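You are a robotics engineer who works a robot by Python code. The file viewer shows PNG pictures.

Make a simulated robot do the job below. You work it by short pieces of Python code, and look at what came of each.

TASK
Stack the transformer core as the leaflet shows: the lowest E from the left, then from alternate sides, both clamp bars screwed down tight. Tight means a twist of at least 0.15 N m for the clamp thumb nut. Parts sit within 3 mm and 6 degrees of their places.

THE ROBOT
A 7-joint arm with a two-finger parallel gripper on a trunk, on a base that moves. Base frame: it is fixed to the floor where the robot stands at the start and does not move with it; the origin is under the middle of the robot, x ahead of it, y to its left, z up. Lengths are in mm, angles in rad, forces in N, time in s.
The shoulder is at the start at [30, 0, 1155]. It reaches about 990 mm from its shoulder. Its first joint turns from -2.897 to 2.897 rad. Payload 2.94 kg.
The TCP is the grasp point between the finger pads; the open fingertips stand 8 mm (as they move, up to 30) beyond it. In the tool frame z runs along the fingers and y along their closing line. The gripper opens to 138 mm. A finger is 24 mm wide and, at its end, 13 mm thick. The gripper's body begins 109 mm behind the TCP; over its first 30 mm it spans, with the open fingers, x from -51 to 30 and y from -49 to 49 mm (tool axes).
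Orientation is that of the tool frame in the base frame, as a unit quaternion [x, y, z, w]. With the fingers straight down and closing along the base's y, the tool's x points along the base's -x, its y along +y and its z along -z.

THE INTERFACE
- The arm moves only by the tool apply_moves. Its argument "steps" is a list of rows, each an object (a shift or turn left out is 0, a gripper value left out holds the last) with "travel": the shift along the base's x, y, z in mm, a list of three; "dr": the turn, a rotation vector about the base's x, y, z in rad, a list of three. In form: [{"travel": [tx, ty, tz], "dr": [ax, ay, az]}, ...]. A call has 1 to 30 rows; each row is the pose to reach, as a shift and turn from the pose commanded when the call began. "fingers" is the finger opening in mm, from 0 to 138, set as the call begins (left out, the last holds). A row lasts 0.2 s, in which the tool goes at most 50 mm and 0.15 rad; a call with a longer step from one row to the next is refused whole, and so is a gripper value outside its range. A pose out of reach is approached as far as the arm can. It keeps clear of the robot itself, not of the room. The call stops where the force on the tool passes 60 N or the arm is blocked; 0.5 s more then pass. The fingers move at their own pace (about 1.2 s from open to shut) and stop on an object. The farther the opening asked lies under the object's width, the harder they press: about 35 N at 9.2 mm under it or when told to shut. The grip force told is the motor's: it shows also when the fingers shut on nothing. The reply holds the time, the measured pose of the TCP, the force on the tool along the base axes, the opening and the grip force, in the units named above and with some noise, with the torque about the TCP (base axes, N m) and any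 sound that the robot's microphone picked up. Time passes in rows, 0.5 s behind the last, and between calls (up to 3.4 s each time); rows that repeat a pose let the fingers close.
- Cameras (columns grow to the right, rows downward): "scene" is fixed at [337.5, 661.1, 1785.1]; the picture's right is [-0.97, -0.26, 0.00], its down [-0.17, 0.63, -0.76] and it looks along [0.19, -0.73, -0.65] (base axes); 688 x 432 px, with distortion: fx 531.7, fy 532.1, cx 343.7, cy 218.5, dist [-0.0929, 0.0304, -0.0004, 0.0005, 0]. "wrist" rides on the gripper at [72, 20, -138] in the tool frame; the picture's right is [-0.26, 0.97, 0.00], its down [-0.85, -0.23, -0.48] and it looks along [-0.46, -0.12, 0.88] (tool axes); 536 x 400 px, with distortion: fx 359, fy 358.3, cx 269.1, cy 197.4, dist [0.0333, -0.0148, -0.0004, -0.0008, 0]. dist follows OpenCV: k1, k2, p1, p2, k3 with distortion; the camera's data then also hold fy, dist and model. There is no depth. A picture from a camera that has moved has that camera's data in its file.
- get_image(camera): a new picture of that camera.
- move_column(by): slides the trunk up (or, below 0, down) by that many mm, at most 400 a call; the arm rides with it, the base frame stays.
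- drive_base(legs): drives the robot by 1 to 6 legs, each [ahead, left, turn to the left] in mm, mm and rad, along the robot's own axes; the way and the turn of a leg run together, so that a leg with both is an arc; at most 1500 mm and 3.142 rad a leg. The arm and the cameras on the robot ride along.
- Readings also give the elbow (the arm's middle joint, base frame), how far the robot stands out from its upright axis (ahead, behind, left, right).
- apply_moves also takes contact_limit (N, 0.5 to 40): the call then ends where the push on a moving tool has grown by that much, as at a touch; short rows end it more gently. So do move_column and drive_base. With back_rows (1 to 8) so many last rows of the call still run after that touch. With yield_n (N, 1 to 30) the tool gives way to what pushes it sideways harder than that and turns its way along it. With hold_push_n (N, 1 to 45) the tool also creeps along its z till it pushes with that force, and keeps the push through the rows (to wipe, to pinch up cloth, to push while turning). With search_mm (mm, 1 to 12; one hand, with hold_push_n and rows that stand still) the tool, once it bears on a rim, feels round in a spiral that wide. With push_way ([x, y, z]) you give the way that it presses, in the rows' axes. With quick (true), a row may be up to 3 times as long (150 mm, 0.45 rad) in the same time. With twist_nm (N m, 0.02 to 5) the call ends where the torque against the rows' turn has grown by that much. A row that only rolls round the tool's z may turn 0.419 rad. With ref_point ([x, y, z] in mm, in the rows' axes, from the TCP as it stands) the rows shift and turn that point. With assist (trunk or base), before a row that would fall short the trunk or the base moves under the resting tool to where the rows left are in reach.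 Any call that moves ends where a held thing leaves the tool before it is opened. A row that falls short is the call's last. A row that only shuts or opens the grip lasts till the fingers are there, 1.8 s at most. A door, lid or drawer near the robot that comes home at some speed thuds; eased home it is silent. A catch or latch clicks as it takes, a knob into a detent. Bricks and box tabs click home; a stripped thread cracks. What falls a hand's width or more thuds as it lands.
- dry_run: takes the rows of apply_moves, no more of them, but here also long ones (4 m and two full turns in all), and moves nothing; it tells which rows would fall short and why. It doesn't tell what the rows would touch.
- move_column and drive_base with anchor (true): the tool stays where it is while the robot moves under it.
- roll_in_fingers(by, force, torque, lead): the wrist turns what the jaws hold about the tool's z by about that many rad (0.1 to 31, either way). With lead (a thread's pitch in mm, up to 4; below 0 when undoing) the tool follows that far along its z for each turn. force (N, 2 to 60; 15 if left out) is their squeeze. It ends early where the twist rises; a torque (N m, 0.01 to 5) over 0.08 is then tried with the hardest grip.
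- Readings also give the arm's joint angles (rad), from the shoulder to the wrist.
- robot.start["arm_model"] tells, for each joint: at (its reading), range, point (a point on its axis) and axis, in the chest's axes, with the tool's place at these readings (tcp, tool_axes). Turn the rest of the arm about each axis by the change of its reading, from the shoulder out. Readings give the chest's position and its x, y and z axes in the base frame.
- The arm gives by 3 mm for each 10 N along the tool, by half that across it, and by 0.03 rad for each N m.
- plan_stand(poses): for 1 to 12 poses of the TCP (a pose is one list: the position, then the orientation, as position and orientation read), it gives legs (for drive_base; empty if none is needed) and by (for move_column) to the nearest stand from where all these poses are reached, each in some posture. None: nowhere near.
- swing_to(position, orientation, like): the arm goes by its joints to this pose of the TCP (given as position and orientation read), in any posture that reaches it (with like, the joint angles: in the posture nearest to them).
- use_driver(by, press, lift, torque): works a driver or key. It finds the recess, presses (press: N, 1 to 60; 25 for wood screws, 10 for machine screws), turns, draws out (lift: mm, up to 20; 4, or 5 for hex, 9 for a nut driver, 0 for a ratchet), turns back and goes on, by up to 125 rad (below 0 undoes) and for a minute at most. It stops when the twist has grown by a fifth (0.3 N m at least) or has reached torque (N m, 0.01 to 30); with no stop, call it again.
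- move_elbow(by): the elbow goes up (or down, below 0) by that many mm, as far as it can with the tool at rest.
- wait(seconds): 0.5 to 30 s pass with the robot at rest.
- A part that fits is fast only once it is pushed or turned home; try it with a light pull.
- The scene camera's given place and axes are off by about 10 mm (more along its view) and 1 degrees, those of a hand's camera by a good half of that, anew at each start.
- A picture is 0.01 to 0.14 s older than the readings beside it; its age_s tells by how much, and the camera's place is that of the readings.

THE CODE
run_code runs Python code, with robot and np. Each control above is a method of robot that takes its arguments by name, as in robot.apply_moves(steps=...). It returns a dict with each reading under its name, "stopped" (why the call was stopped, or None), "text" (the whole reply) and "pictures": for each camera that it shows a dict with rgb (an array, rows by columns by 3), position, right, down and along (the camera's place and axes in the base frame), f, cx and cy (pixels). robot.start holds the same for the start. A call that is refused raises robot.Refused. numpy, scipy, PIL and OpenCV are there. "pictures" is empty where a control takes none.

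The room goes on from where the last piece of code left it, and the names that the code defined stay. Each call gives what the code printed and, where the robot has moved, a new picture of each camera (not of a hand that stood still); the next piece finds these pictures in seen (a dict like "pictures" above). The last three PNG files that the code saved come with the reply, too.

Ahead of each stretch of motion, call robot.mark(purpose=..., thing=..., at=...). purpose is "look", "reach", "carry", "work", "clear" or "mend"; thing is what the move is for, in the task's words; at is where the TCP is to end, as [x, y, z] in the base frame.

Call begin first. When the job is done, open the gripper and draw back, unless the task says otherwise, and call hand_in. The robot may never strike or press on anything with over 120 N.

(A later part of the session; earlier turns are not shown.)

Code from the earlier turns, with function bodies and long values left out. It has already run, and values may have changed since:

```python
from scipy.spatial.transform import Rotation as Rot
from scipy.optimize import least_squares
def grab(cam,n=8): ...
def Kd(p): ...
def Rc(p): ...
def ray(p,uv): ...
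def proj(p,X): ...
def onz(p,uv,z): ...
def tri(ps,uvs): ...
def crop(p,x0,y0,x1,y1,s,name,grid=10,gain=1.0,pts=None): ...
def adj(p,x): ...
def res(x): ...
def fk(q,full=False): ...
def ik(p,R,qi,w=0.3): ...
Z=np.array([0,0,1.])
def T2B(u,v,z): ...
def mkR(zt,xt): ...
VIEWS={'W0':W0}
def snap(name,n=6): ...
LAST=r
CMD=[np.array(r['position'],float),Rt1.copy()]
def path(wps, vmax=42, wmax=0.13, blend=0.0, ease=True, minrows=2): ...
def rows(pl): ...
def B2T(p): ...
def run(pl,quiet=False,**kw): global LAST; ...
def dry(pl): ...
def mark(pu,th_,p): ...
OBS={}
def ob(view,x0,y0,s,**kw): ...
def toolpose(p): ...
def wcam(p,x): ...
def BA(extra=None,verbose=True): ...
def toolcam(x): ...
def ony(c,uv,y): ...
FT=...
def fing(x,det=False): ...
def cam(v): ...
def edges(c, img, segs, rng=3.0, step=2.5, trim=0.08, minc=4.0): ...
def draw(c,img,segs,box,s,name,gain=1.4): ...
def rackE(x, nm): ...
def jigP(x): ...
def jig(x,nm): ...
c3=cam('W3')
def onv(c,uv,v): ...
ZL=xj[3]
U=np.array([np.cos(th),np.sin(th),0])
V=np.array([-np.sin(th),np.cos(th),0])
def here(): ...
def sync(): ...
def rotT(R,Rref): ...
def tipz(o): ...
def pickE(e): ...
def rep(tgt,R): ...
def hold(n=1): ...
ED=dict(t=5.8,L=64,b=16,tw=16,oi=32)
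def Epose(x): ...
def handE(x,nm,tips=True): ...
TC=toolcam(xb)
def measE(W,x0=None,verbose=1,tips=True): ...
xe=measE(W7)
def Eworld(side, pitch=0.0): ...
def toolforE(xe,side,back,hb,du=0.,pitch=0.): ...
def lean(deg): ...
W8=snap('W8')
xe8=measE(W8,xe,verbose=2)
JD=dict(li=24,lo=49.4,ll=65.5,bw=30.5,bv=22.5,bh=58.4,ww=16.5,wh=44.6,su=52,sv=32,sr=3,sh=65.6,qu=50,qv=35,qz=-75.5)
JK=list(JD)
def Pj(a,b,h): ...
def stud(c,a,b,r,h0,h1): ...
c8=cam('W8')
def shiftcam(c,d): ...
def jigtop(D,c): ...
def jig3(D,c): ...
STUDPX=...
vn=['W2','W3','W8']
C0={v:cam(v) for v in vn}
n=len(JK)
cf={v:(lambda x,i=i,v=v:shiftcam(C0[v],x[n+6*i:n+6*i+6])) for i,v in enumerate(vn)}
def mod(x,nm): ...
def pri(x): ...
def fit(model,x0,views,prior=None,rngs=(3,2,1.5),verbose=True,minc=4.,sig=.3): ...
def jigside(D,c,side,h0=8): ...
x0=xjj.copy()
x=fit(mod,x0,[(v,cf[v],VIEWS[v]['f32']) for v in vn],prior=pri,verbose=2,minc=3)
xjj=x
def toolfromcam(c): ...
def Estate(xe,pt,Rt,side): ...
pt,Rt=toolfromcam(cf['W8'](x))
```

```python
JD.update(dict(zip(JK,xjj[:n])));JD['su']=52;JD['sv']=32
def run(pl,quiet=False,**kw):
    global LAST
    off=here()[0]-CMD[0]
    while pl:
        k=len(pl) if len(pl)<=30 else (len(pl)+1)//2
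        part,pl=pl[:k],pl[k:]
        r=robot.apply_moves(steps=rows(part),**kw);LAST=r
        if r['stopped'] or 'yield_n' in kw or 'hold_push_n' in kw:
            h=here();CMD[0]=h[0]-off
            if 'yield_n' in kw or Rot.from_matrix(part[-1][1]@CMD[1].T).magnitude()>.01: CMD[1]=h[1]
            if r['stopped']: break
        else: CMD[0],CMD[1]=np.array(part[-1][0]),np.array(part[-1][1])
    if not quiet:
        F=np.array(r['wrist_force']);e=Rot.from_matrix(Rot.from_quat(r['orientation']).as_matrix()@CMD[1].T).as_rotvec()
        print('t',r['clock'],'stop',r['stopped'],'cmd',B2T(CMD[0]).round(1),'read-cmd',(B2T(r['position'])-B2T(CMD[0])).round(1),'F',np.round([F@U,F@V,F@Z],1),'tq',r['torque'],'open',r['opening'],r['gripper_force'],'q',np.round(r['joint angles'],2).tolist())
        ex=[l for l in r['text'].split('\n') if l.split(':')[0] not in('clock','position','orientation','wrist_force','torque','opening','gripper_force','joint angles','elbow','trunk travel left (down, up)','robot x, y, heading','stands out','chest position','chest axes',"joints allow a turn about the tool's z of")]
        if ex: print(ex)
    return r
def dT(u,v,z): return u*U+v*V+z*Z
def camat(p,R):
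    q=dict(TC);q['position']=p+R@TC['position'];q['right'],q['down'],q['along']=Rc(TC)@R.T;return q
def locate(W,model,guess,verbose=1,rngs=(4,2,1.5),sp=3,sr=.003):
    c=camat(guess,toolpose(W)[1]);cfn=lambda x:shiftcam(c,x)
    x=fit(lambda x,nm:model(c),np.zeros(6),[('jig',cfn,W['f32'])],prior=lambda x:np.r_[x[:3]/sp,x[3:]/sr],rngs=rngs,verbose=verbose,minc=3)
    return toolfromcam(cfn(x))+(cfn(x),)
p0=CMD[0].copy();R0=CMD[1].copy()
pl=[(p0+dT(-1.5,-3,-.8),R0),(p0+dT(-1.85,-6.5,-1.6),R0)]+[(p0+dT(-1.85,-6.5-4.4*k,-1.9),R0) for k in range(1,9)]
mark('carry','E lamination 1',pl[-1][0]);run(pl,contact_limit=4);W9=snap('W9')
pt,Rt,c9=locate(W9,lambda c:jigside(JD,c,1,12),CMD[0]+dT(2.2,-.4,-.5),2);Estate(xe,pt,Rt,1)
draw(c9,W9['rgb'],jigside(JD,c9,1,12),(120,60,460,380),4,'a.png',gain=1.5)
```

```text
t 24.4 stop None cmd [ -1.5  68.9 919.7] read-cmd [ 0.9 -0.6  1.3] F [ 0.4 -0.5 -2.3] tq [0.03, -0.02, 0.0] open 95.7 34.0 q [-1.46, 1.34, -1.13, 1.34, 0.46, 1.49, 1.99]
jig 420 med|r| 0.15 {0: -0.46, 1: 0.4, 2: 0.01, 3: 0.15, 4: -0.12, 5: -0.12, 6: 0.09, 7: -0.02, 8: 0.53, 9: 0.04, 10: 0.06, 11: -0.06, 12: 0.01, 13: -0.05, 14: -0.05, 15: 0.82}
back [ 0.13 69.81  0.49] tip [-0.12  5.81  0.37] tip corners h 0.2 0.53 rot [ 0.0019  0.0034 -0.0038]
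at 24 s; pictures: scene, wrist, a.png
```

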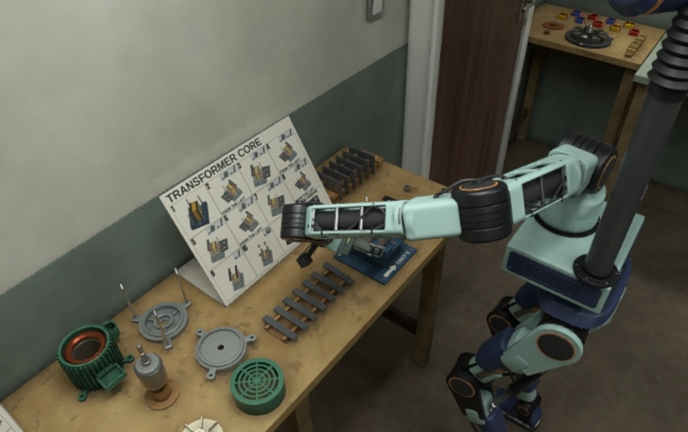

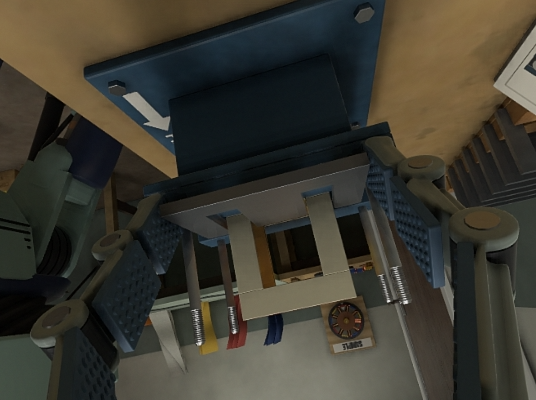

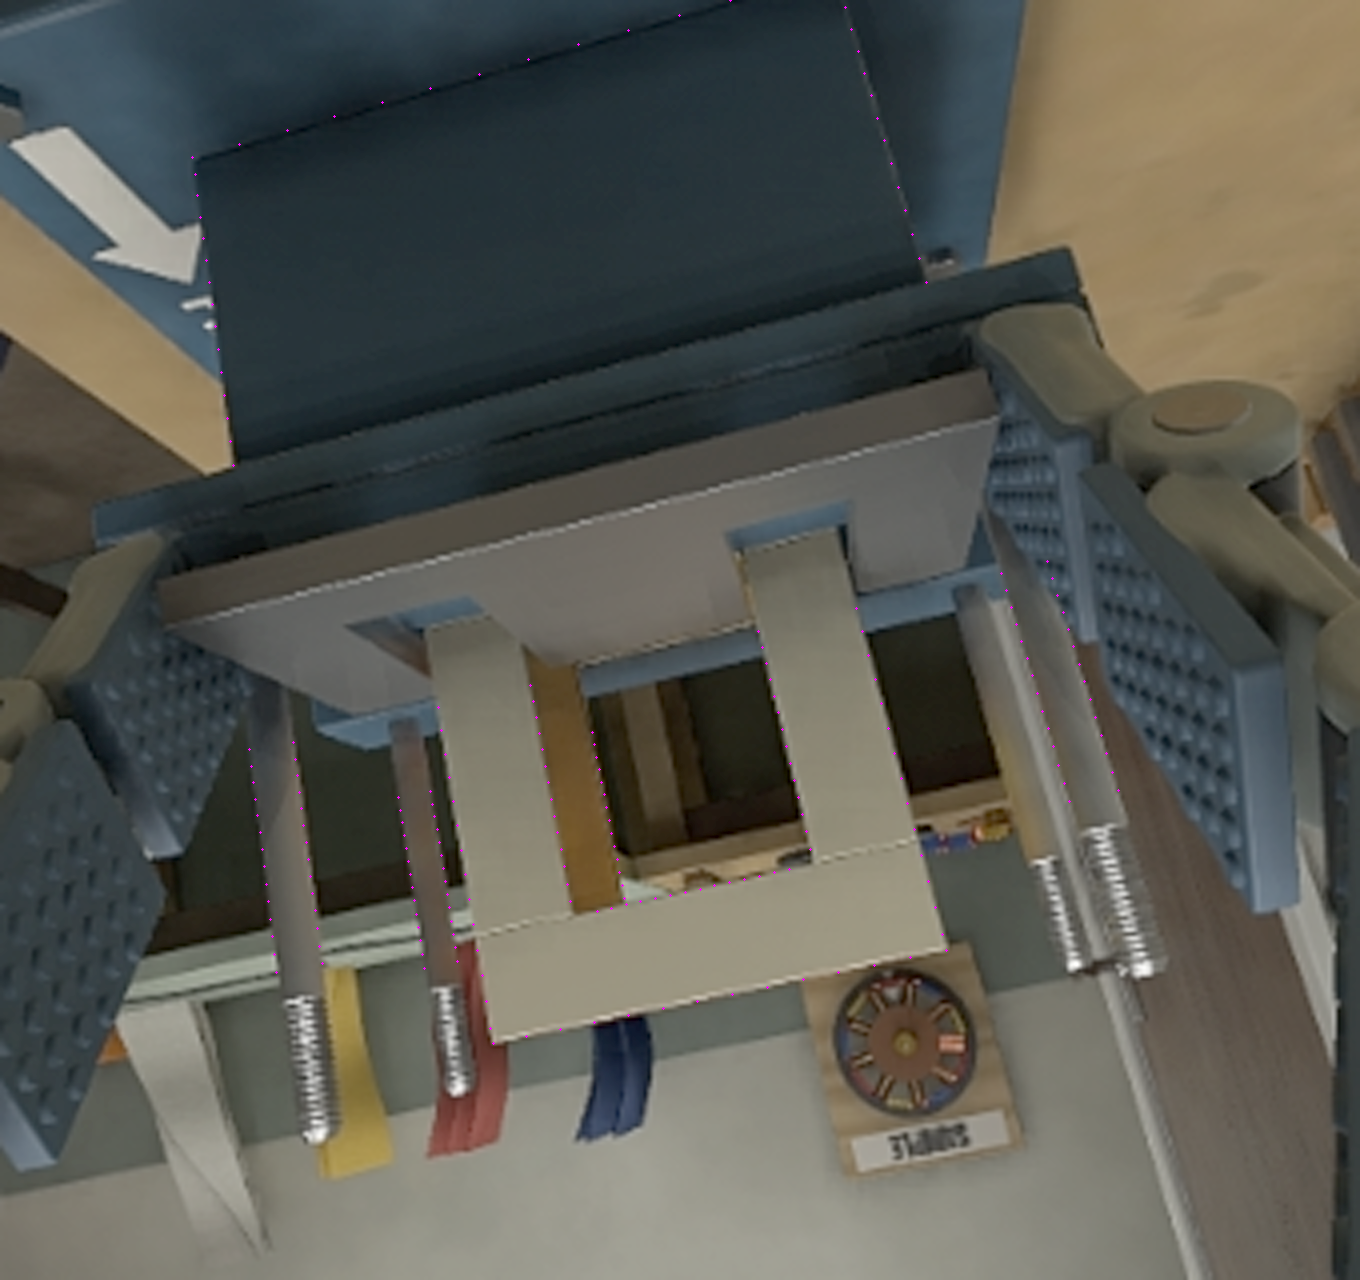

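```python
def leanS(side,deg):
    a=np.radians(deg);return mkR(-side*V*np.sin(a)-Z*np.cos(a),side*V*np.cos(a)-Z*np.sin(a))
off=pt-CMD[0];print(off@U,off@V,off@Z)
p0=CMD[0].copy()
mark('clear','E lamination 1',p0+dT(0,32,12))
run(hold(1)+[(p0+dT(0,12,7),leanS(1,43)),(p0+dT(0,32,12),leanS(1,35))],fingers=106)
tgt=T2B(0,89,ZL+4+30)-off
mark('reach','E lamination 1',tgt);run(path([(tgt,leanS(1,0))]),fingers=40);W10=snap('W10')
crop(W10,0,0,536,400,3,'a.png',gain=1.5,grid=20)
```

```text
2.040339696263834 2.4797954757012475 -1.6113421029638175
t 25.7 stop None cmd [ -1.5 100.9 931.7] read-cmd [-0.3 -2.2  0.4] F [ 0.2  0.2 -0.7] tq [0.01, 0.01, 0.03] open 105.6 0.1 q [-1.46, 1.23, -1.12, 1.37, 0.53, 1.43, 1.97]
t 27.4 stop None cmd [ -2.   86.5 936.5] read-cmd [ 0.5 -1.9  1.2] F [0.6 0.5 0.9] tq [0.03, 0.02, -0.01] open 39.4 0.1 q [-1.39, 0.83, -1.04, 1.86, 0.87, 0.99, 1.54]
at 27 s; pictures: scene, wrist, a.png
```

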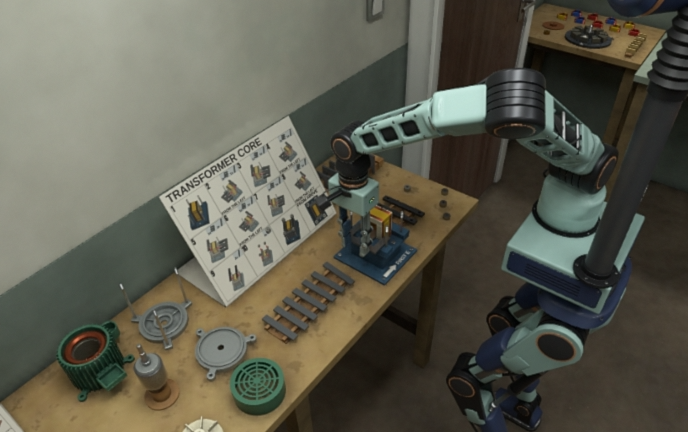

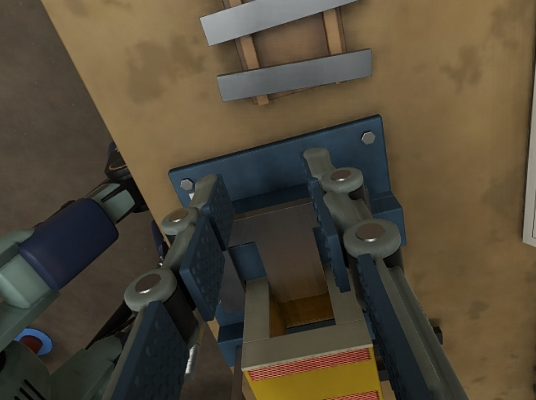

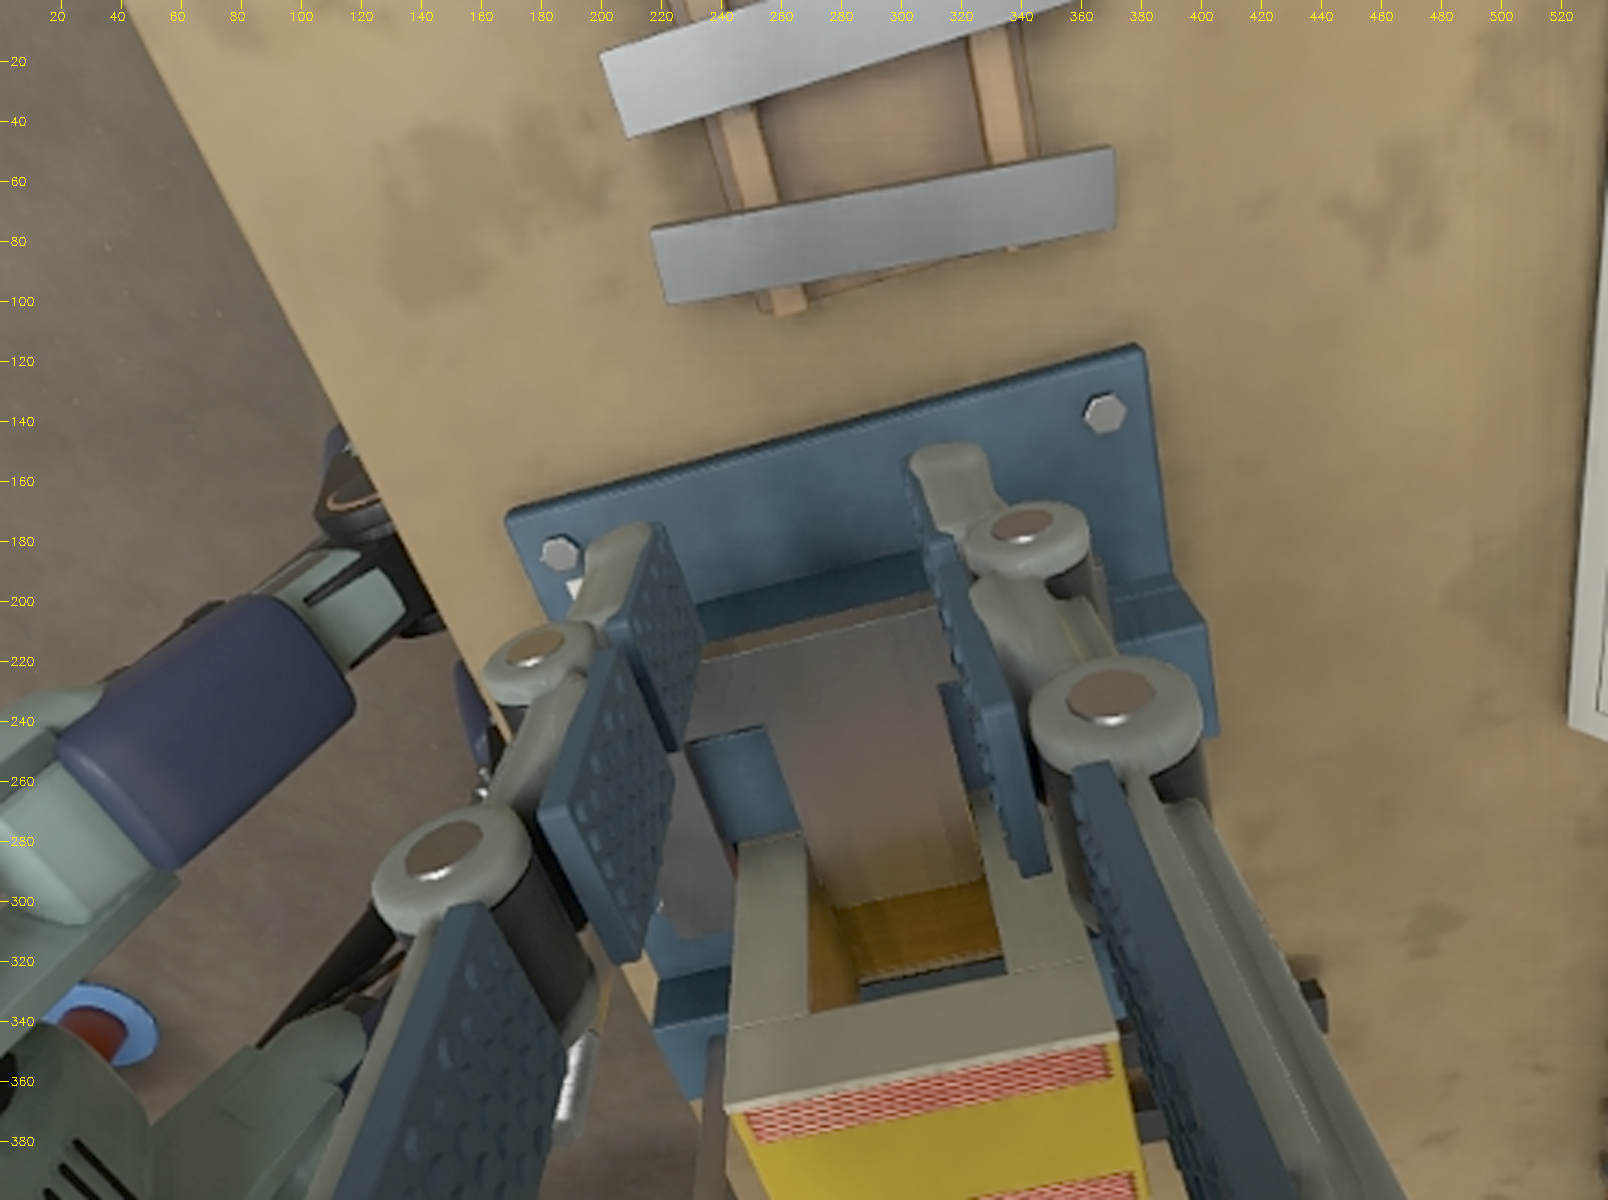

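```python
def jigpush(D,c,side,h0=8):
    b=side*D['bv'];bw,bh,ww,wh,ll,lo=D['bw'],D['bh'],D['ww'],D['wh'],D['ll'],D['lo'];P=Pj;s=side
    sg=[(P(-s*bw,b,h0),P(-s*bw,b,bh-2),0,1),(P(s*bw,b,max(h0,36)),P(s*bw,b,bh-2),0,1),(P(-bw,b,bh),P(bw,b,bh)),(P(-ww,b,wh),P(ww,b,wh),.1,.9)]
    if h0<wh-5: sg+=[(P(-ww,b,h0),P(-ww,b,wh-2),0,1),(P(ww,b,h0),P(ww,b,wh-2),0,1)]
    sg+=[(P(s*ll,s*lo,0),P(s*ll,s*24,0),.1,.9),(P(s*ll,s*lo,0),P(s*54,s*lo,0),.1,.9),(P(-s*bw,b,bh),P(-s*bw,s*5,bh),.2,1),(P(s*bw,b,bh),P(s*bw,s*5,bh),.2,1)]
    return sg
def blob(img,uv,r=10):
    x0,y0=int(uv[0])-r,int(uv[1])-r;s=img[y0:y0+2*r+1,x0:x0+2*r+1];m=s[...,0]/(s[...,2]+5)
    lo,hi=np.percentile(m,20),np.percentile(m,92);w=np.clip((m-lo)/(hi-lo)*2-.5,0,1);yy,xx=np.mgrid[:2*r+1,:2*r+1]
    return np.array([x0+(w*xx).sum()/w.sum(),y0+(w*yy).sum()/w.sum()])
pt,Rt,c10=locate(W10,lambda c:jigpush(JD,c,1),CMD[0]+off,2);print(B2T(pt)-[0,0,ZL],B2T(pt)-B2T(CMD[0]),rotT(Rt,CMD[1]))
print('bolts',B2T(onz(c10,[(186.3,184),(368,137.5)],827.3)).round(2))
print('E back top',B2T(onz(c10,[(235,219.7),(309,202.3)],ZL+5.7)).round(2),'inner',B2T(onz(c10,[(229,247.3),(254.7,241.5),(312.7,228)],ZL+5.7)).round(2))
draw(c10,W10['rgb'],jigpush(JD,c10,1),(150,100,430,400),5,'a.png',gain=1.5)
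crop(W10,185,140,345,260,9,'b.png',gain=1.7,pts=proj(TC,[(12,-19.7,30),(-12,-19.7,30),(12,19.7,30),(-12,19.7,30)]))
```

```text
jig 153 med|r| 0.22 {0: -0.05, 1: 0.14, 2: -0.09, 4: 0.08, 5: 0.12, 6: -0.42, 7: -0.1, 8: -0.64, 9: -0.86}
[-0.33094953 86.14615613 33.02950191] [ 1.70939017 -0.37404839 -2.58184019] [-0.0037 -0.0023  0.0016]
bolts [[-66.29  64.77 827.3 ]
 [ 68.08  64.15 827.3 ]]
E back top [[-21.1   71.03 906.63]
 [ 18.36  70.62 906.63]] inner [[-29.69  55.06 906.63]
 [-15.16  54.88 906.63]
 [ 16.89  54.77 906.63]]
at 27 s; pictures: a.png, b.png
```

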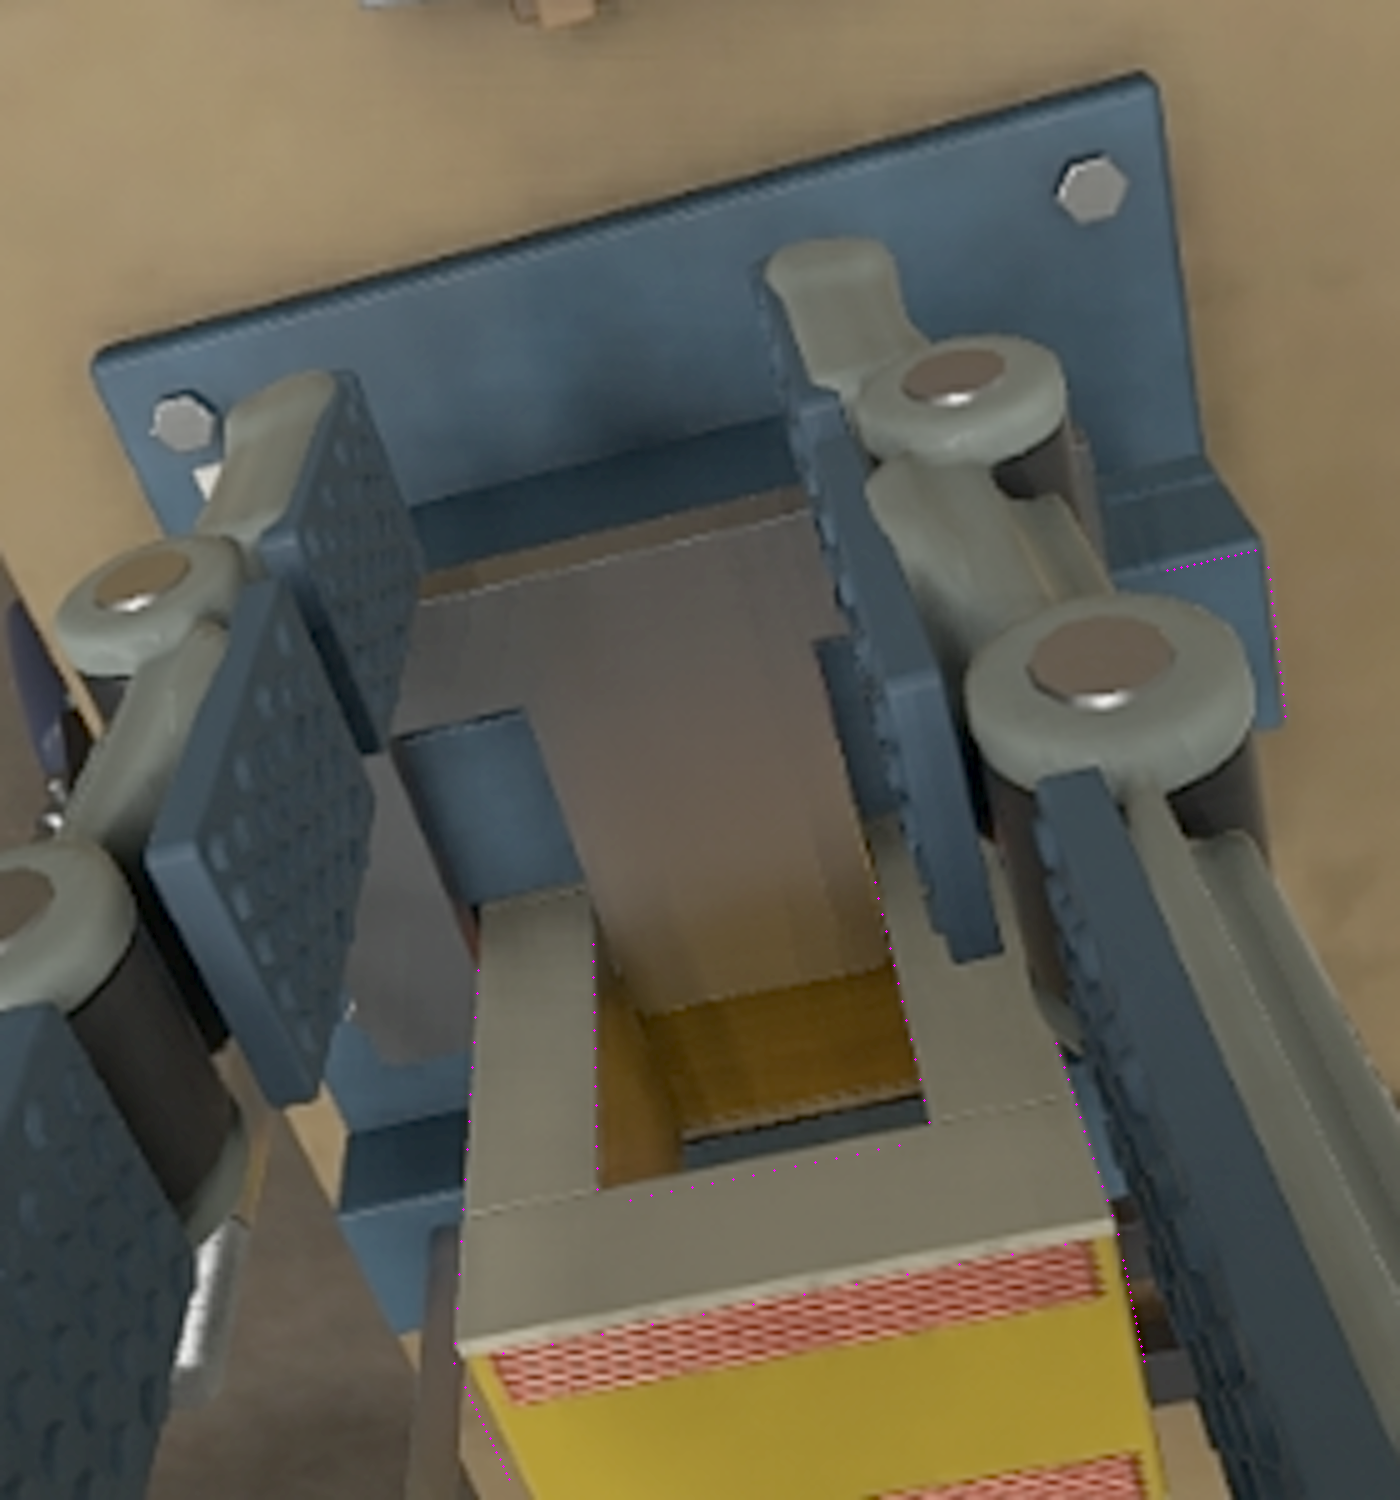

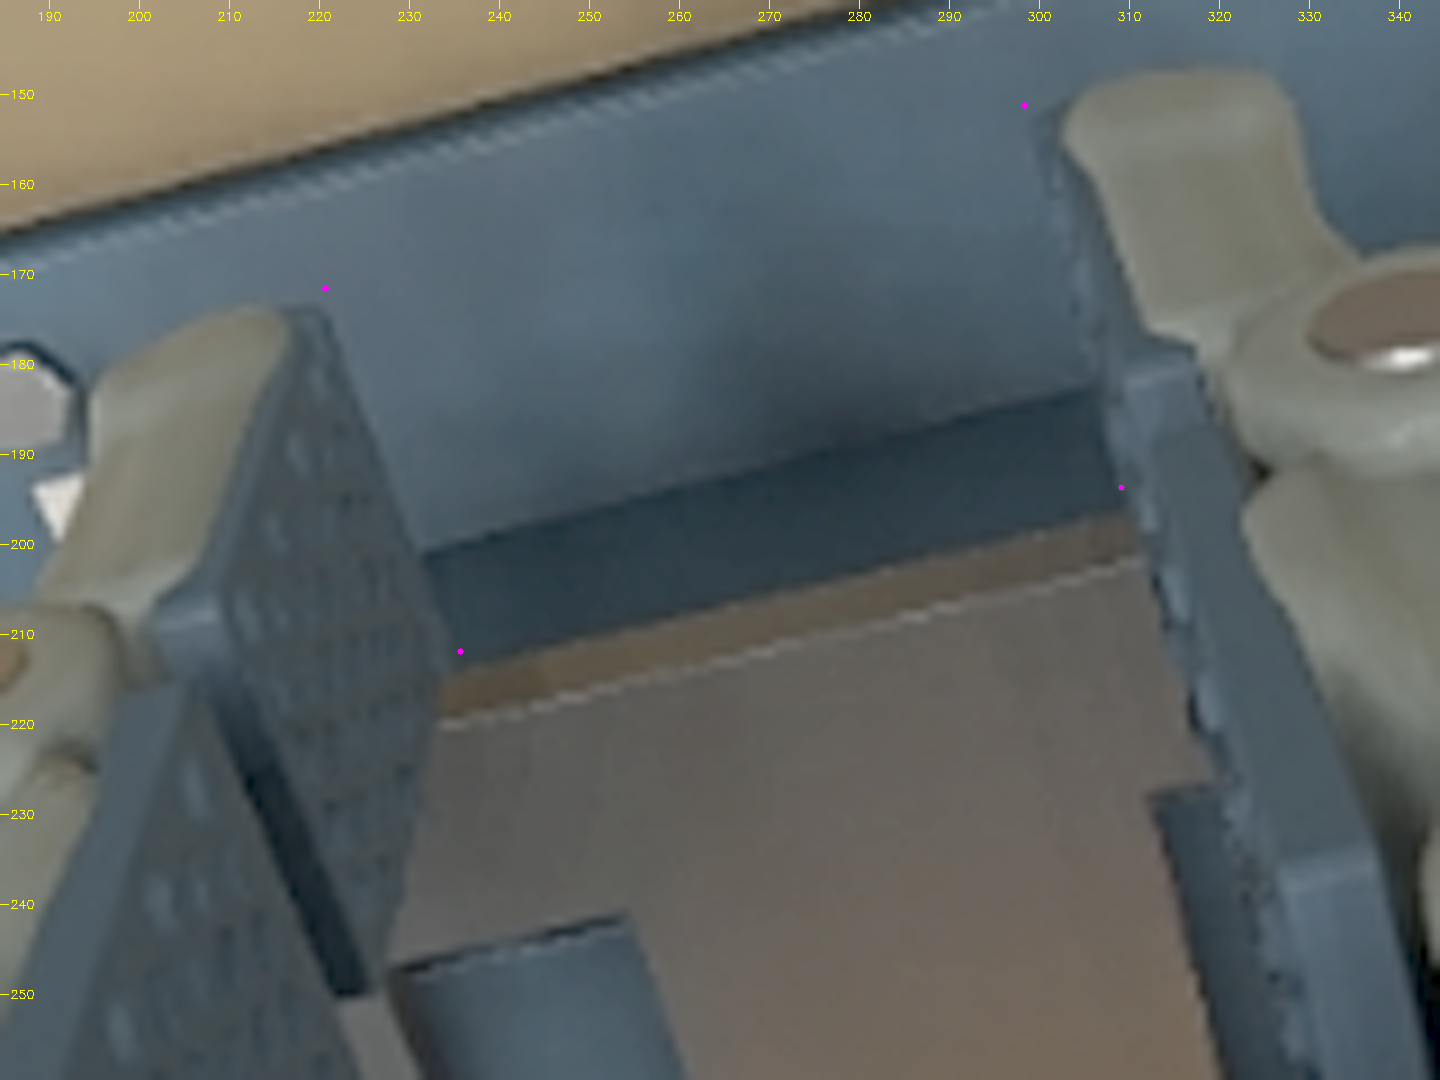

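```python
def onx(c,uv,x):
    v=ray(c,uv);t=(x-c['position'][0])/v[:,0];return c['position']+v*t[:,None]
FT[95.7]=[(163.8,192.6),(181.8,231.3),(360,141.2),(366.6,183)]
for o,uv in list(FT.items())+[(39.4,[(220.5,173.8),(235,213.5),(299.5,153.5),(310,196.5)])]:
    print(o,[onx(TC,p,xx)[0].round(1).tolist() for p,xx in zip(uv,(11.7,-11.7,11.7,-11.7))])
def pnp(W,guess,pts,sp=3,sr=.003,verbose=True):
    c=camat(guess,toolpose(W)[1]);X=np.array([p[0] for p in pts]);uv=np.array([p[1] for p in pts])
    f=lambda x:np.r_[(proj(shiftcam(c,x),X)-uv).ravel()/.4,x[:3]/sp,x[3:]/sr]
    o=least_squares(f,np.zeros(6),x_scale='jac')
    if verbose: print((o.fun[:-6]*.4).round(1).reshape(-1,2).tolist(),o.x.round(4))
    cc=shiftcam(c,o.x);return toolfromcam(cc)+(cc,)
c2=cf['W2'](xjj);c3=cf['W3'](xjj);c8=cf['W8'](xjj)
print('bolt NR',B2T(tri([c2,c3],[OBS['scrNR']['W2'],OBS['scrNR']['W3']])[0]).round(2),'NL',B2T(tri([c2,c8],[OBS['scrNL']['W2'],(148.7,119)])[0]).round(2))
print('FL',B2T(onz(c8,(354.7,59.7),827.2)).round(2),'FR',B2T(onz(c3,OBS['scrFR']['W3'],827.2)).round(2))
D=JD
pts=[(Pj(-D['bw'],D['bv'],D['bh']),(241.7,370.2)),(Pj(D['bw'],D['bv'],D['bh']),(372,343.8)),(Pj(-D['ww'],D['bv'],D['wh']),(269.2,337.5)),(Pj(D['ww'],D['bv'],D['wh']),(335.6,324)),
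(Pj(-68,63,-73.7),(186.3,184)),(Pj(68,63,-73.7),(368,137.5)),(Pj(D['ll'],D['lo'],0),(401.7,207.3)),(Pj(D['ll'],24,0),(406.6,244.7))]
pt,Rt,c10=pnp(W10,CMD[0]+off,pts);print(B2T(pt)-[0,0,ZL],B2T(pt)-B2T(CMD[0]),rotT(Rt,CMD[1]))
print('E back top',B2T(onz(c10,[(235,219.7),(309,202.3)],ZL+5.7)).round(2),'inner',B2T(onz(c10,[(229,247.3),(254.7,241.5),(312.7,228)],ZL+5.7)).round(2))
```

```text
137.9 [[11.7, -68.6, 7.9], [-11.7, -68.5, 7.8], [11.7, 68.9, 8.0], [-11.7, 68.5, 7.0]]
116.1 [[11.7, -57.9, 17.7], [-11.7, -57.7, 17.3], [11.7, 57.5, 16.6], [-11.7, 57.6, 16.8]]
110.1 [[11.7, -54.6, 18.8], [-11.7, -54.7, 19.3], [11.7, 54.8, 19.3], [-11.7, 55.0, 19.6]]
95.7 [[11.7, -48.0, 22.9], [-11.7, -48.2, 23.0], [11.7, 47.9, 23.3], [-11.7, 48.2, 25.9]]
39.4 [[11.7, -19.6, 28.0], [-11.7, -19.8, 27.9], [11.7, 20.0, 27.6], [-11.7, 19.8, 26.3]]
bolt NR [-68.04 -62.75 827.78] NL [-68.15  63.16 827.32]
FL [[ 67.57  62.6  827.2 ]] FR [[ 68.15 -62.51 827.2 ]]
[[-0.8, -1.3], [0.3, -0.3], [0.2, 0.5], [0.2, 0.6], [-0.5, 0.8], [0.1, 0.1], [0.5, 0.2], [-0.1, -0.1]] [-2.2010e-01 -1.9333e+00 -2.0800e-02 -6.1000e-03  8.0000e-04 -1.5000e-03]
[-0.44402992 86.29300352 34.46533695] [ 1.59630978 -0.227201   -1.14600515] [-0.0094  0.0005  0.0015]
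E back top [[-21.71  70.1  906.63]
 [ 18.15  69.75 906.63]] inner [[-30.42  53.9  906.63]
 [-15.73  53.74 906.63]
 [ 16.66  53.68 906.63]]
at 27 s; pictures: none, as the robot has not moved
```

```python
def tipz(o): return 27.9-68+np.sqrt(68**2-(o/2-21)**2)
p0=CMD[0].copy();R0=CMD[1].copy()
pl=[(p0+dT(.4,-2,-3.9),R0)]+[(p0+dT(.4,-2-32.6*k/7,-3.9),R0) for k in range(1,8)]
mark('work','E lamination 1',pl[-1][0]);run(pl,contact_limit=6);W11=snap('W11')
crop(W11,130,60,450,400,4,'a.png',gain=1.6)
```

```text
t 29.6 stop stopped in row 8: the force on the tool changed by as much as was asked; the commanded pose now lies on the row's line, as far along as the tool got cmd [-2.00e-01  6.15e+01  9.33e+02] read-cmd [-0.3 -1.1  0.6] F [1.  0.8 0.4] tq [0.06, -0.02, -0.05] open 39.4 0.0 q [-1.37, 0.81, -1.05, 1.92, 0.88, 0.96, 1.47]
["stopped in row 8: the force on the tool changed by as much as was asked; the commanded pose now lies on the row's line, as far along as the tool got"]
at 30 s; pictures: scene, wrist, a.png
```

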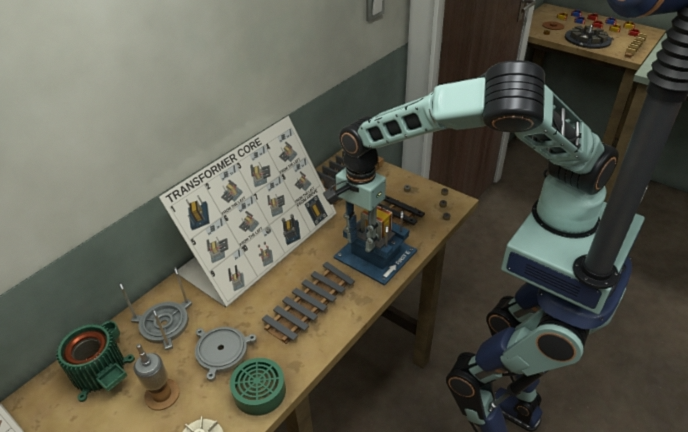

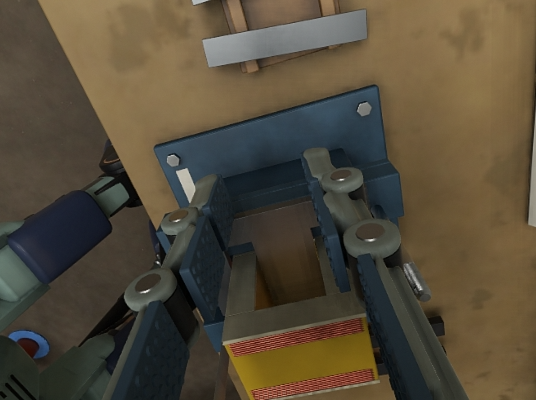

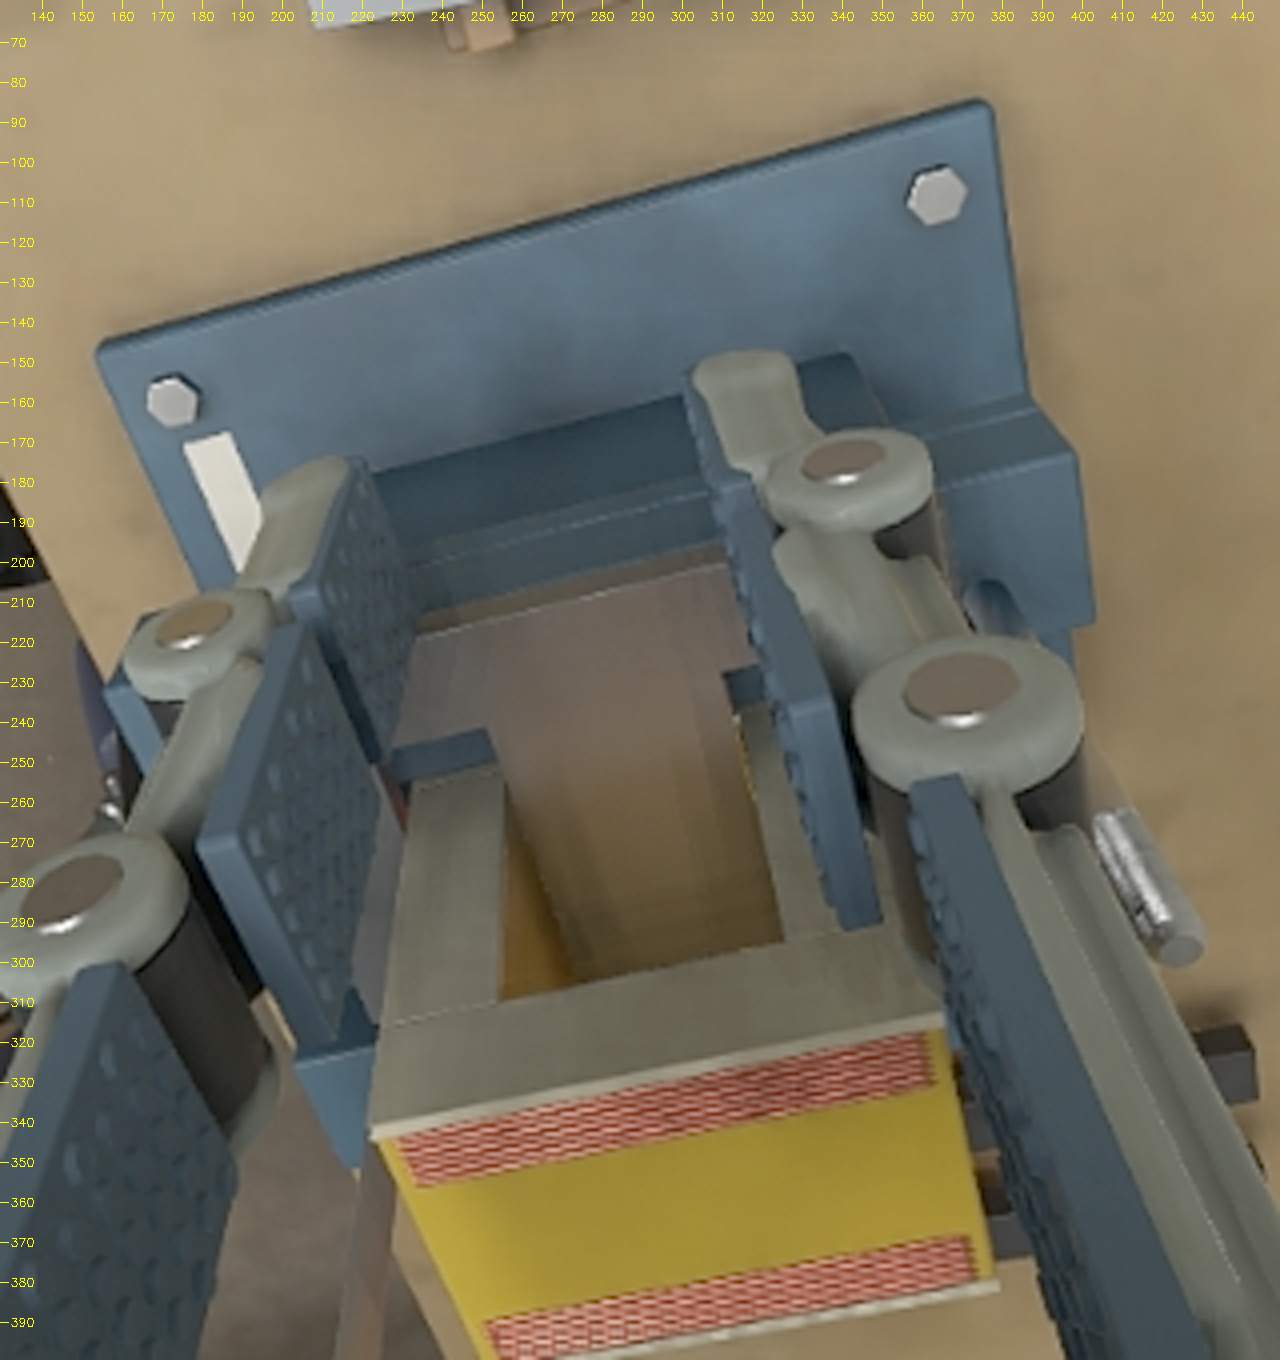

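```python
pts=[(Pj(-D['bw'],D['bv'],D['bh']),(222,344.7)),(Pj(D['bw'],D['bv'],D['bh']),(365,315.5)),(Pj(-D['bw'],D['bv'],D['wh']),(224.6,315.7)),(Pj(-D['ww'],D['bv'],D['wh']),(253.6,310)),(Pj(D['ww'],D['bv'],D['wh']),(325.3,294.7)),(Pj(D['bw'],-D['bv'],D['bh']),(379,382)),
(Pj(-68,63,-73.7),(172.2,160)),(Pj(68,63,-73.7),(363.5,108.5)),(Pj(D['ll'],D['lo'],0),(398.3,172.5)),(Pj(D['ll'],24,0),(403.2,214.7)),(Pj(-D['ll'],D['lo'],0),(155.7,232.5)),(Pj(52,32,D['sh']),(424.5,296))]
pt,Rt,c11=pnp(W11,CMD[0]+off,pts);print(B2T(pt)-[0,0,ZL],B2T(pt)-B2T(CMD[0]),rotT(Rt,CMD[1]))
print('E back top',B2T(onz(c11,[(234,219),(309,200.7)],ZL+5.7)).round(2),'inner',B2T(onz(c11,[(227.5,247.3),(251,241.7),(310,228)],ZL+5.7)).round(2))
print('tips',(B2T([pt+Rt@np.array(a) for a in [(-11.7,19.7,27.9),(-11.7,-19.7,27.9)]])-[0,0,ZL]).round(2))
crop(W11,200,160,340,280,10,'a.png',gain=1.9)
S11=grab('scene',8);crop(S11,330,170,430,270,12,'b.png',gain=1.5)
print(LAST['text'])
```

```text
[[-0.4, -2.6], [-0.4, -2.8], [0.3, 1.1], [0.3, 0.6], [0.4, 0.5], [0.5, 0.5], [-0.3, 0.3], [-0.1, -0.3], [0.1, 0.4], [0.2, 0.2], [-0.8, 0.7], [0.1, 1.8]] [-0.899  -0.7027  0.4412 -0.0034  0.0024 -0.0012]
[ 0.53785679 62.88115831 31.1890673 ] [ 0.73149521  1.35151956 -0.86310976] [ 0.0007  0.0011 -0.0012]
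E back top [[-20.25  49.53 906.63]
 [ 19.32  49.45 906.63]] inner [[-29.18  33.48 906.63]
 [-15.98  33.49 906.63]
 [ 16.27  33.32 906.63]]
tips [[ 20.19  51.18   3.26]
 [-19.21  51.22   3.3 ]]
clock: 29.6
position: [570.2, -233.5, 933.6]
orientation: [0.832, 0.555, 0.001, -0.001]
wrist_force: [1.2, 0.4, 0.4]
torque: [0.06, -0.02, -0.05]
opening: 39.4
gripper_force: 0.0
joint angles: [-1.368, 0.812, -1.047, 1.918, 0.881, 0.96, 1.466]
elbow: [295.4, -112.1, 1388.5]
joints allow a turn about the tool's z of: [1.745, -6.109]
trunk travel left (down, up): [-374.0, 79.0]
robot x, y, heading: [87.8, -310.5, -0.386]
stands out: [462.0, 283.0, 352.0, 283.0]
chest position: [91.0, -314.2, 1153.1]
chest axes: [[0.9262, -0.3771, 0.0], [0.3771, 0.9262, -0.0001], [0.0, 0.0001, 1.0]]
stopped in row 8: the force on the tool changed by as much as was asked; the commanded pose now lies on the row's line, as far along as the tool got
at 30 s; pictures: a.png, b.png
```

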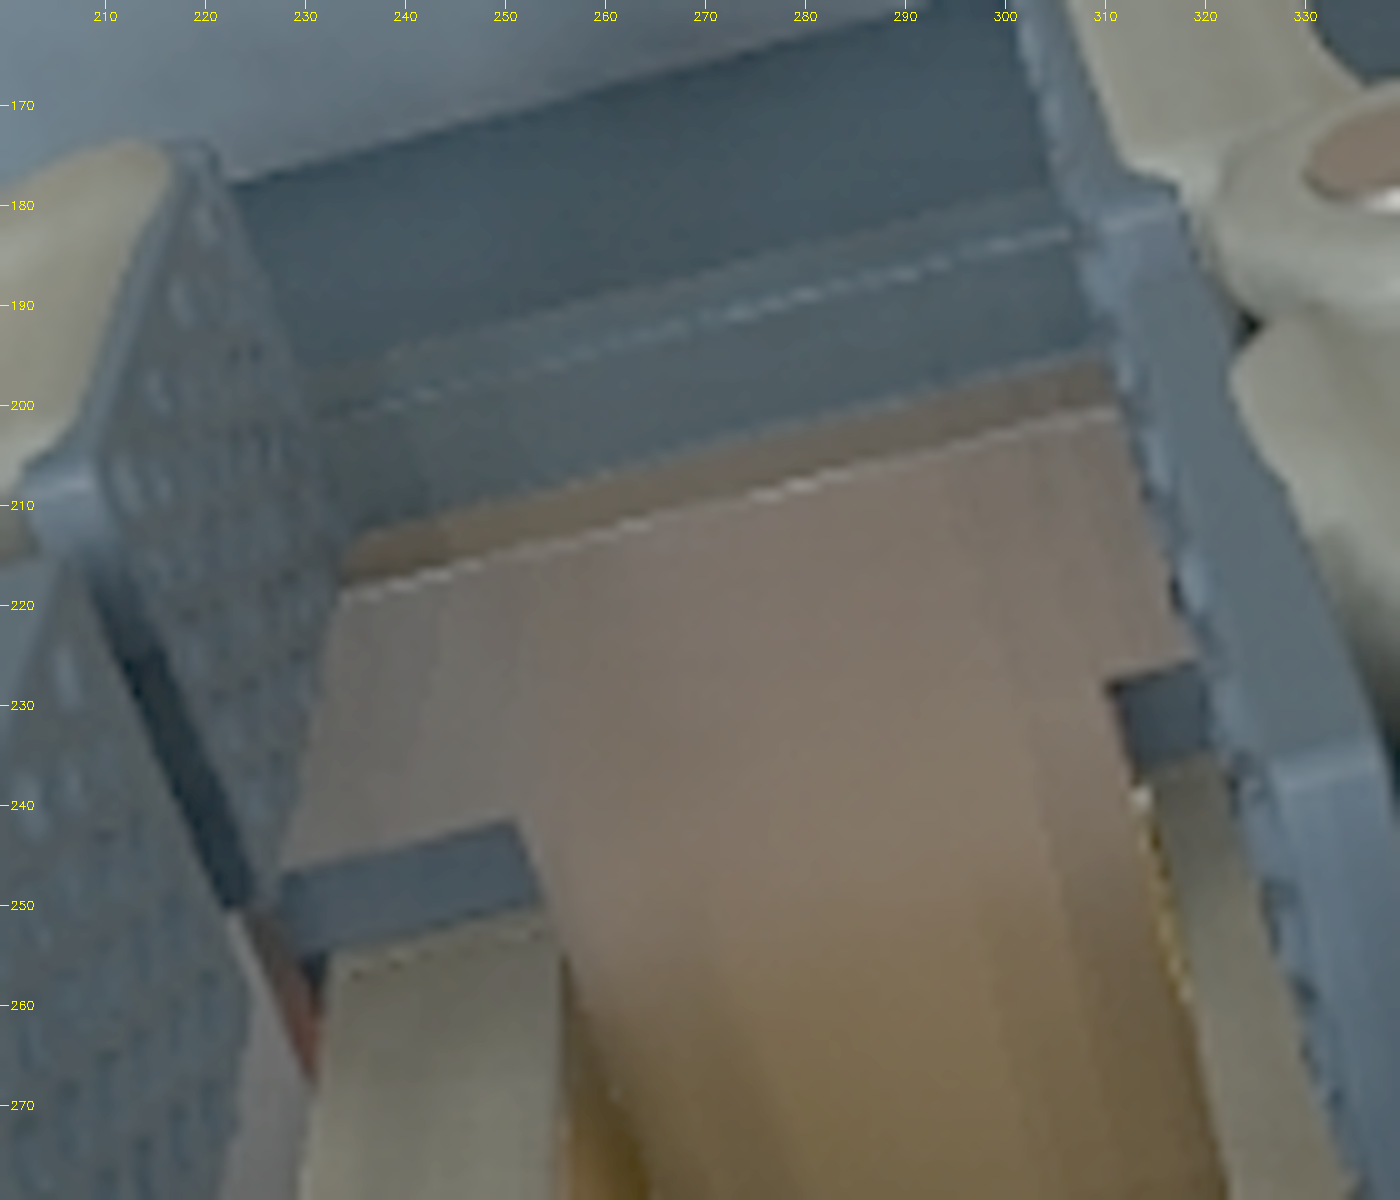

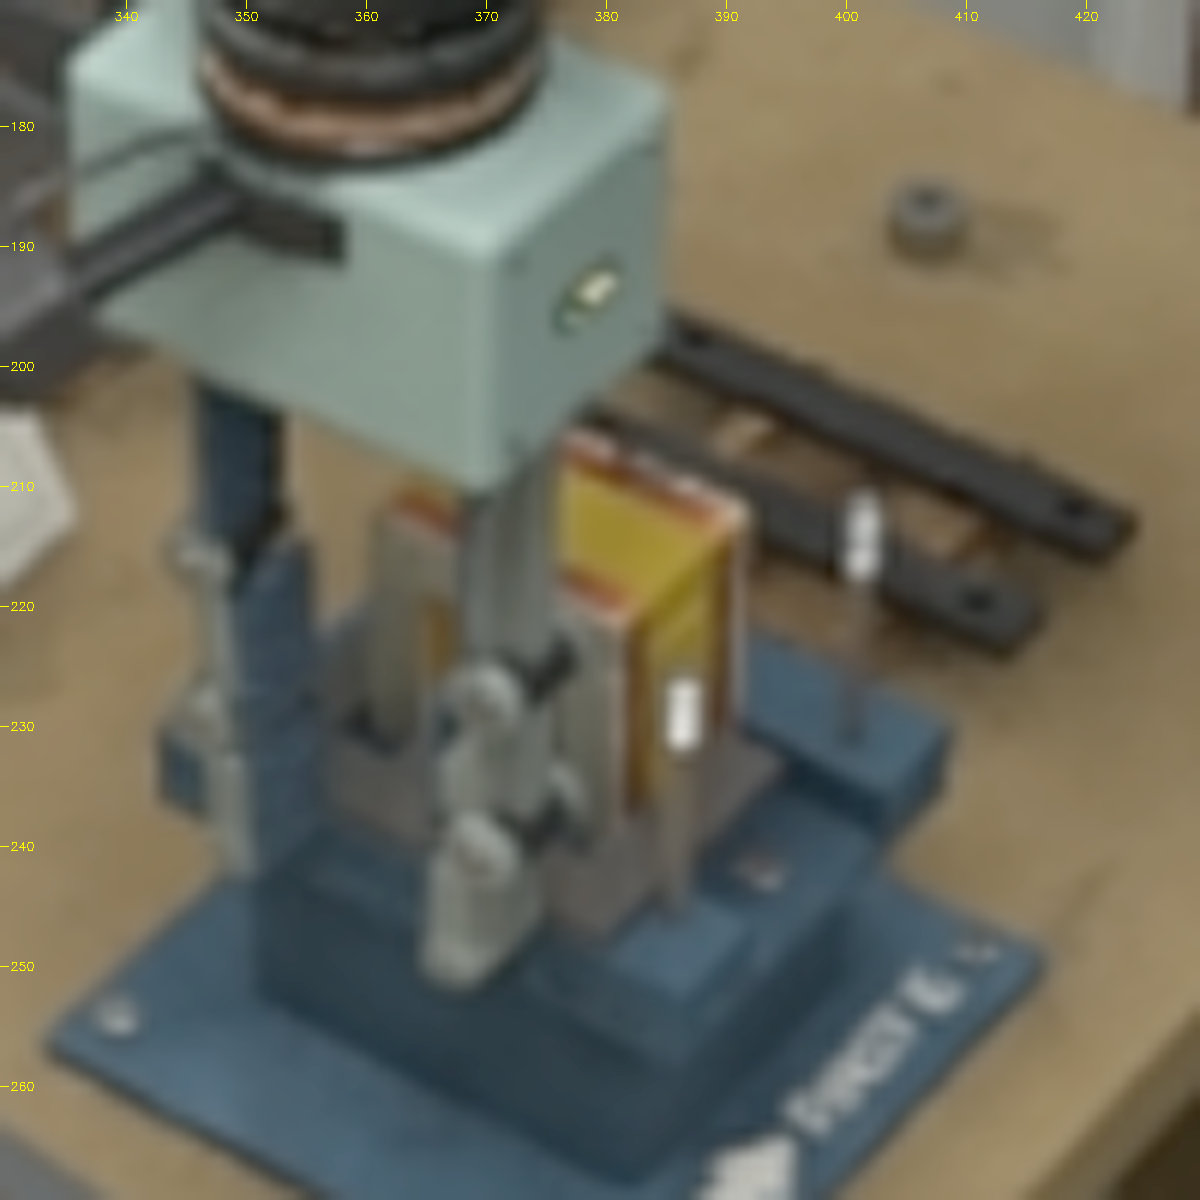

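```python
pts[0]=(pts[0][0],(222.2,341.5));pts[1]=(pts[1][0],(365,312.5))
pt,Rt,c11=pnp(W11,CMD[0]+off,pts);print(B2T(pt)-[0,0,ZL],B2T(pt)-B2T(CMD[0]),rotT(Rt,CMD[1]))
print('E back top',B2T(onz(c11,[(234,219),(309,200.7)],ZL+5.7)).round(2))
crop(W11,210,290,390,400,8,'a.png',gain=1.3,pts=proj(c11,[p[0] for p in pts]))
```

```text
[[-0.5, -0.4], [-0.5, -0.7], [0.4, 0.3], [0.3, -0.2], [0.4, -0.2], [0.4, -0.1], [-0.0, 0.2], [-0.1, 0.0], [0.0, 0.2], [0.1, 0.0], [-0.6, 0.1], [0.0, 0.8]] [-1.2307e+00 -1.1645e+00  1.1223e+00 -3.0000e-04  1.9000e-03  5.0000e-04]
[ 0.40372261 62.79281912 31.62574486] [ 0.59736103  1.26318037 -0.4264322 ] [0.0037 0.0005 0.0004]
E back top [[-20.45  49.27 906.63]
 [ 19.22  49.24 906.63]]
at 30 s; pictures: a.png
```

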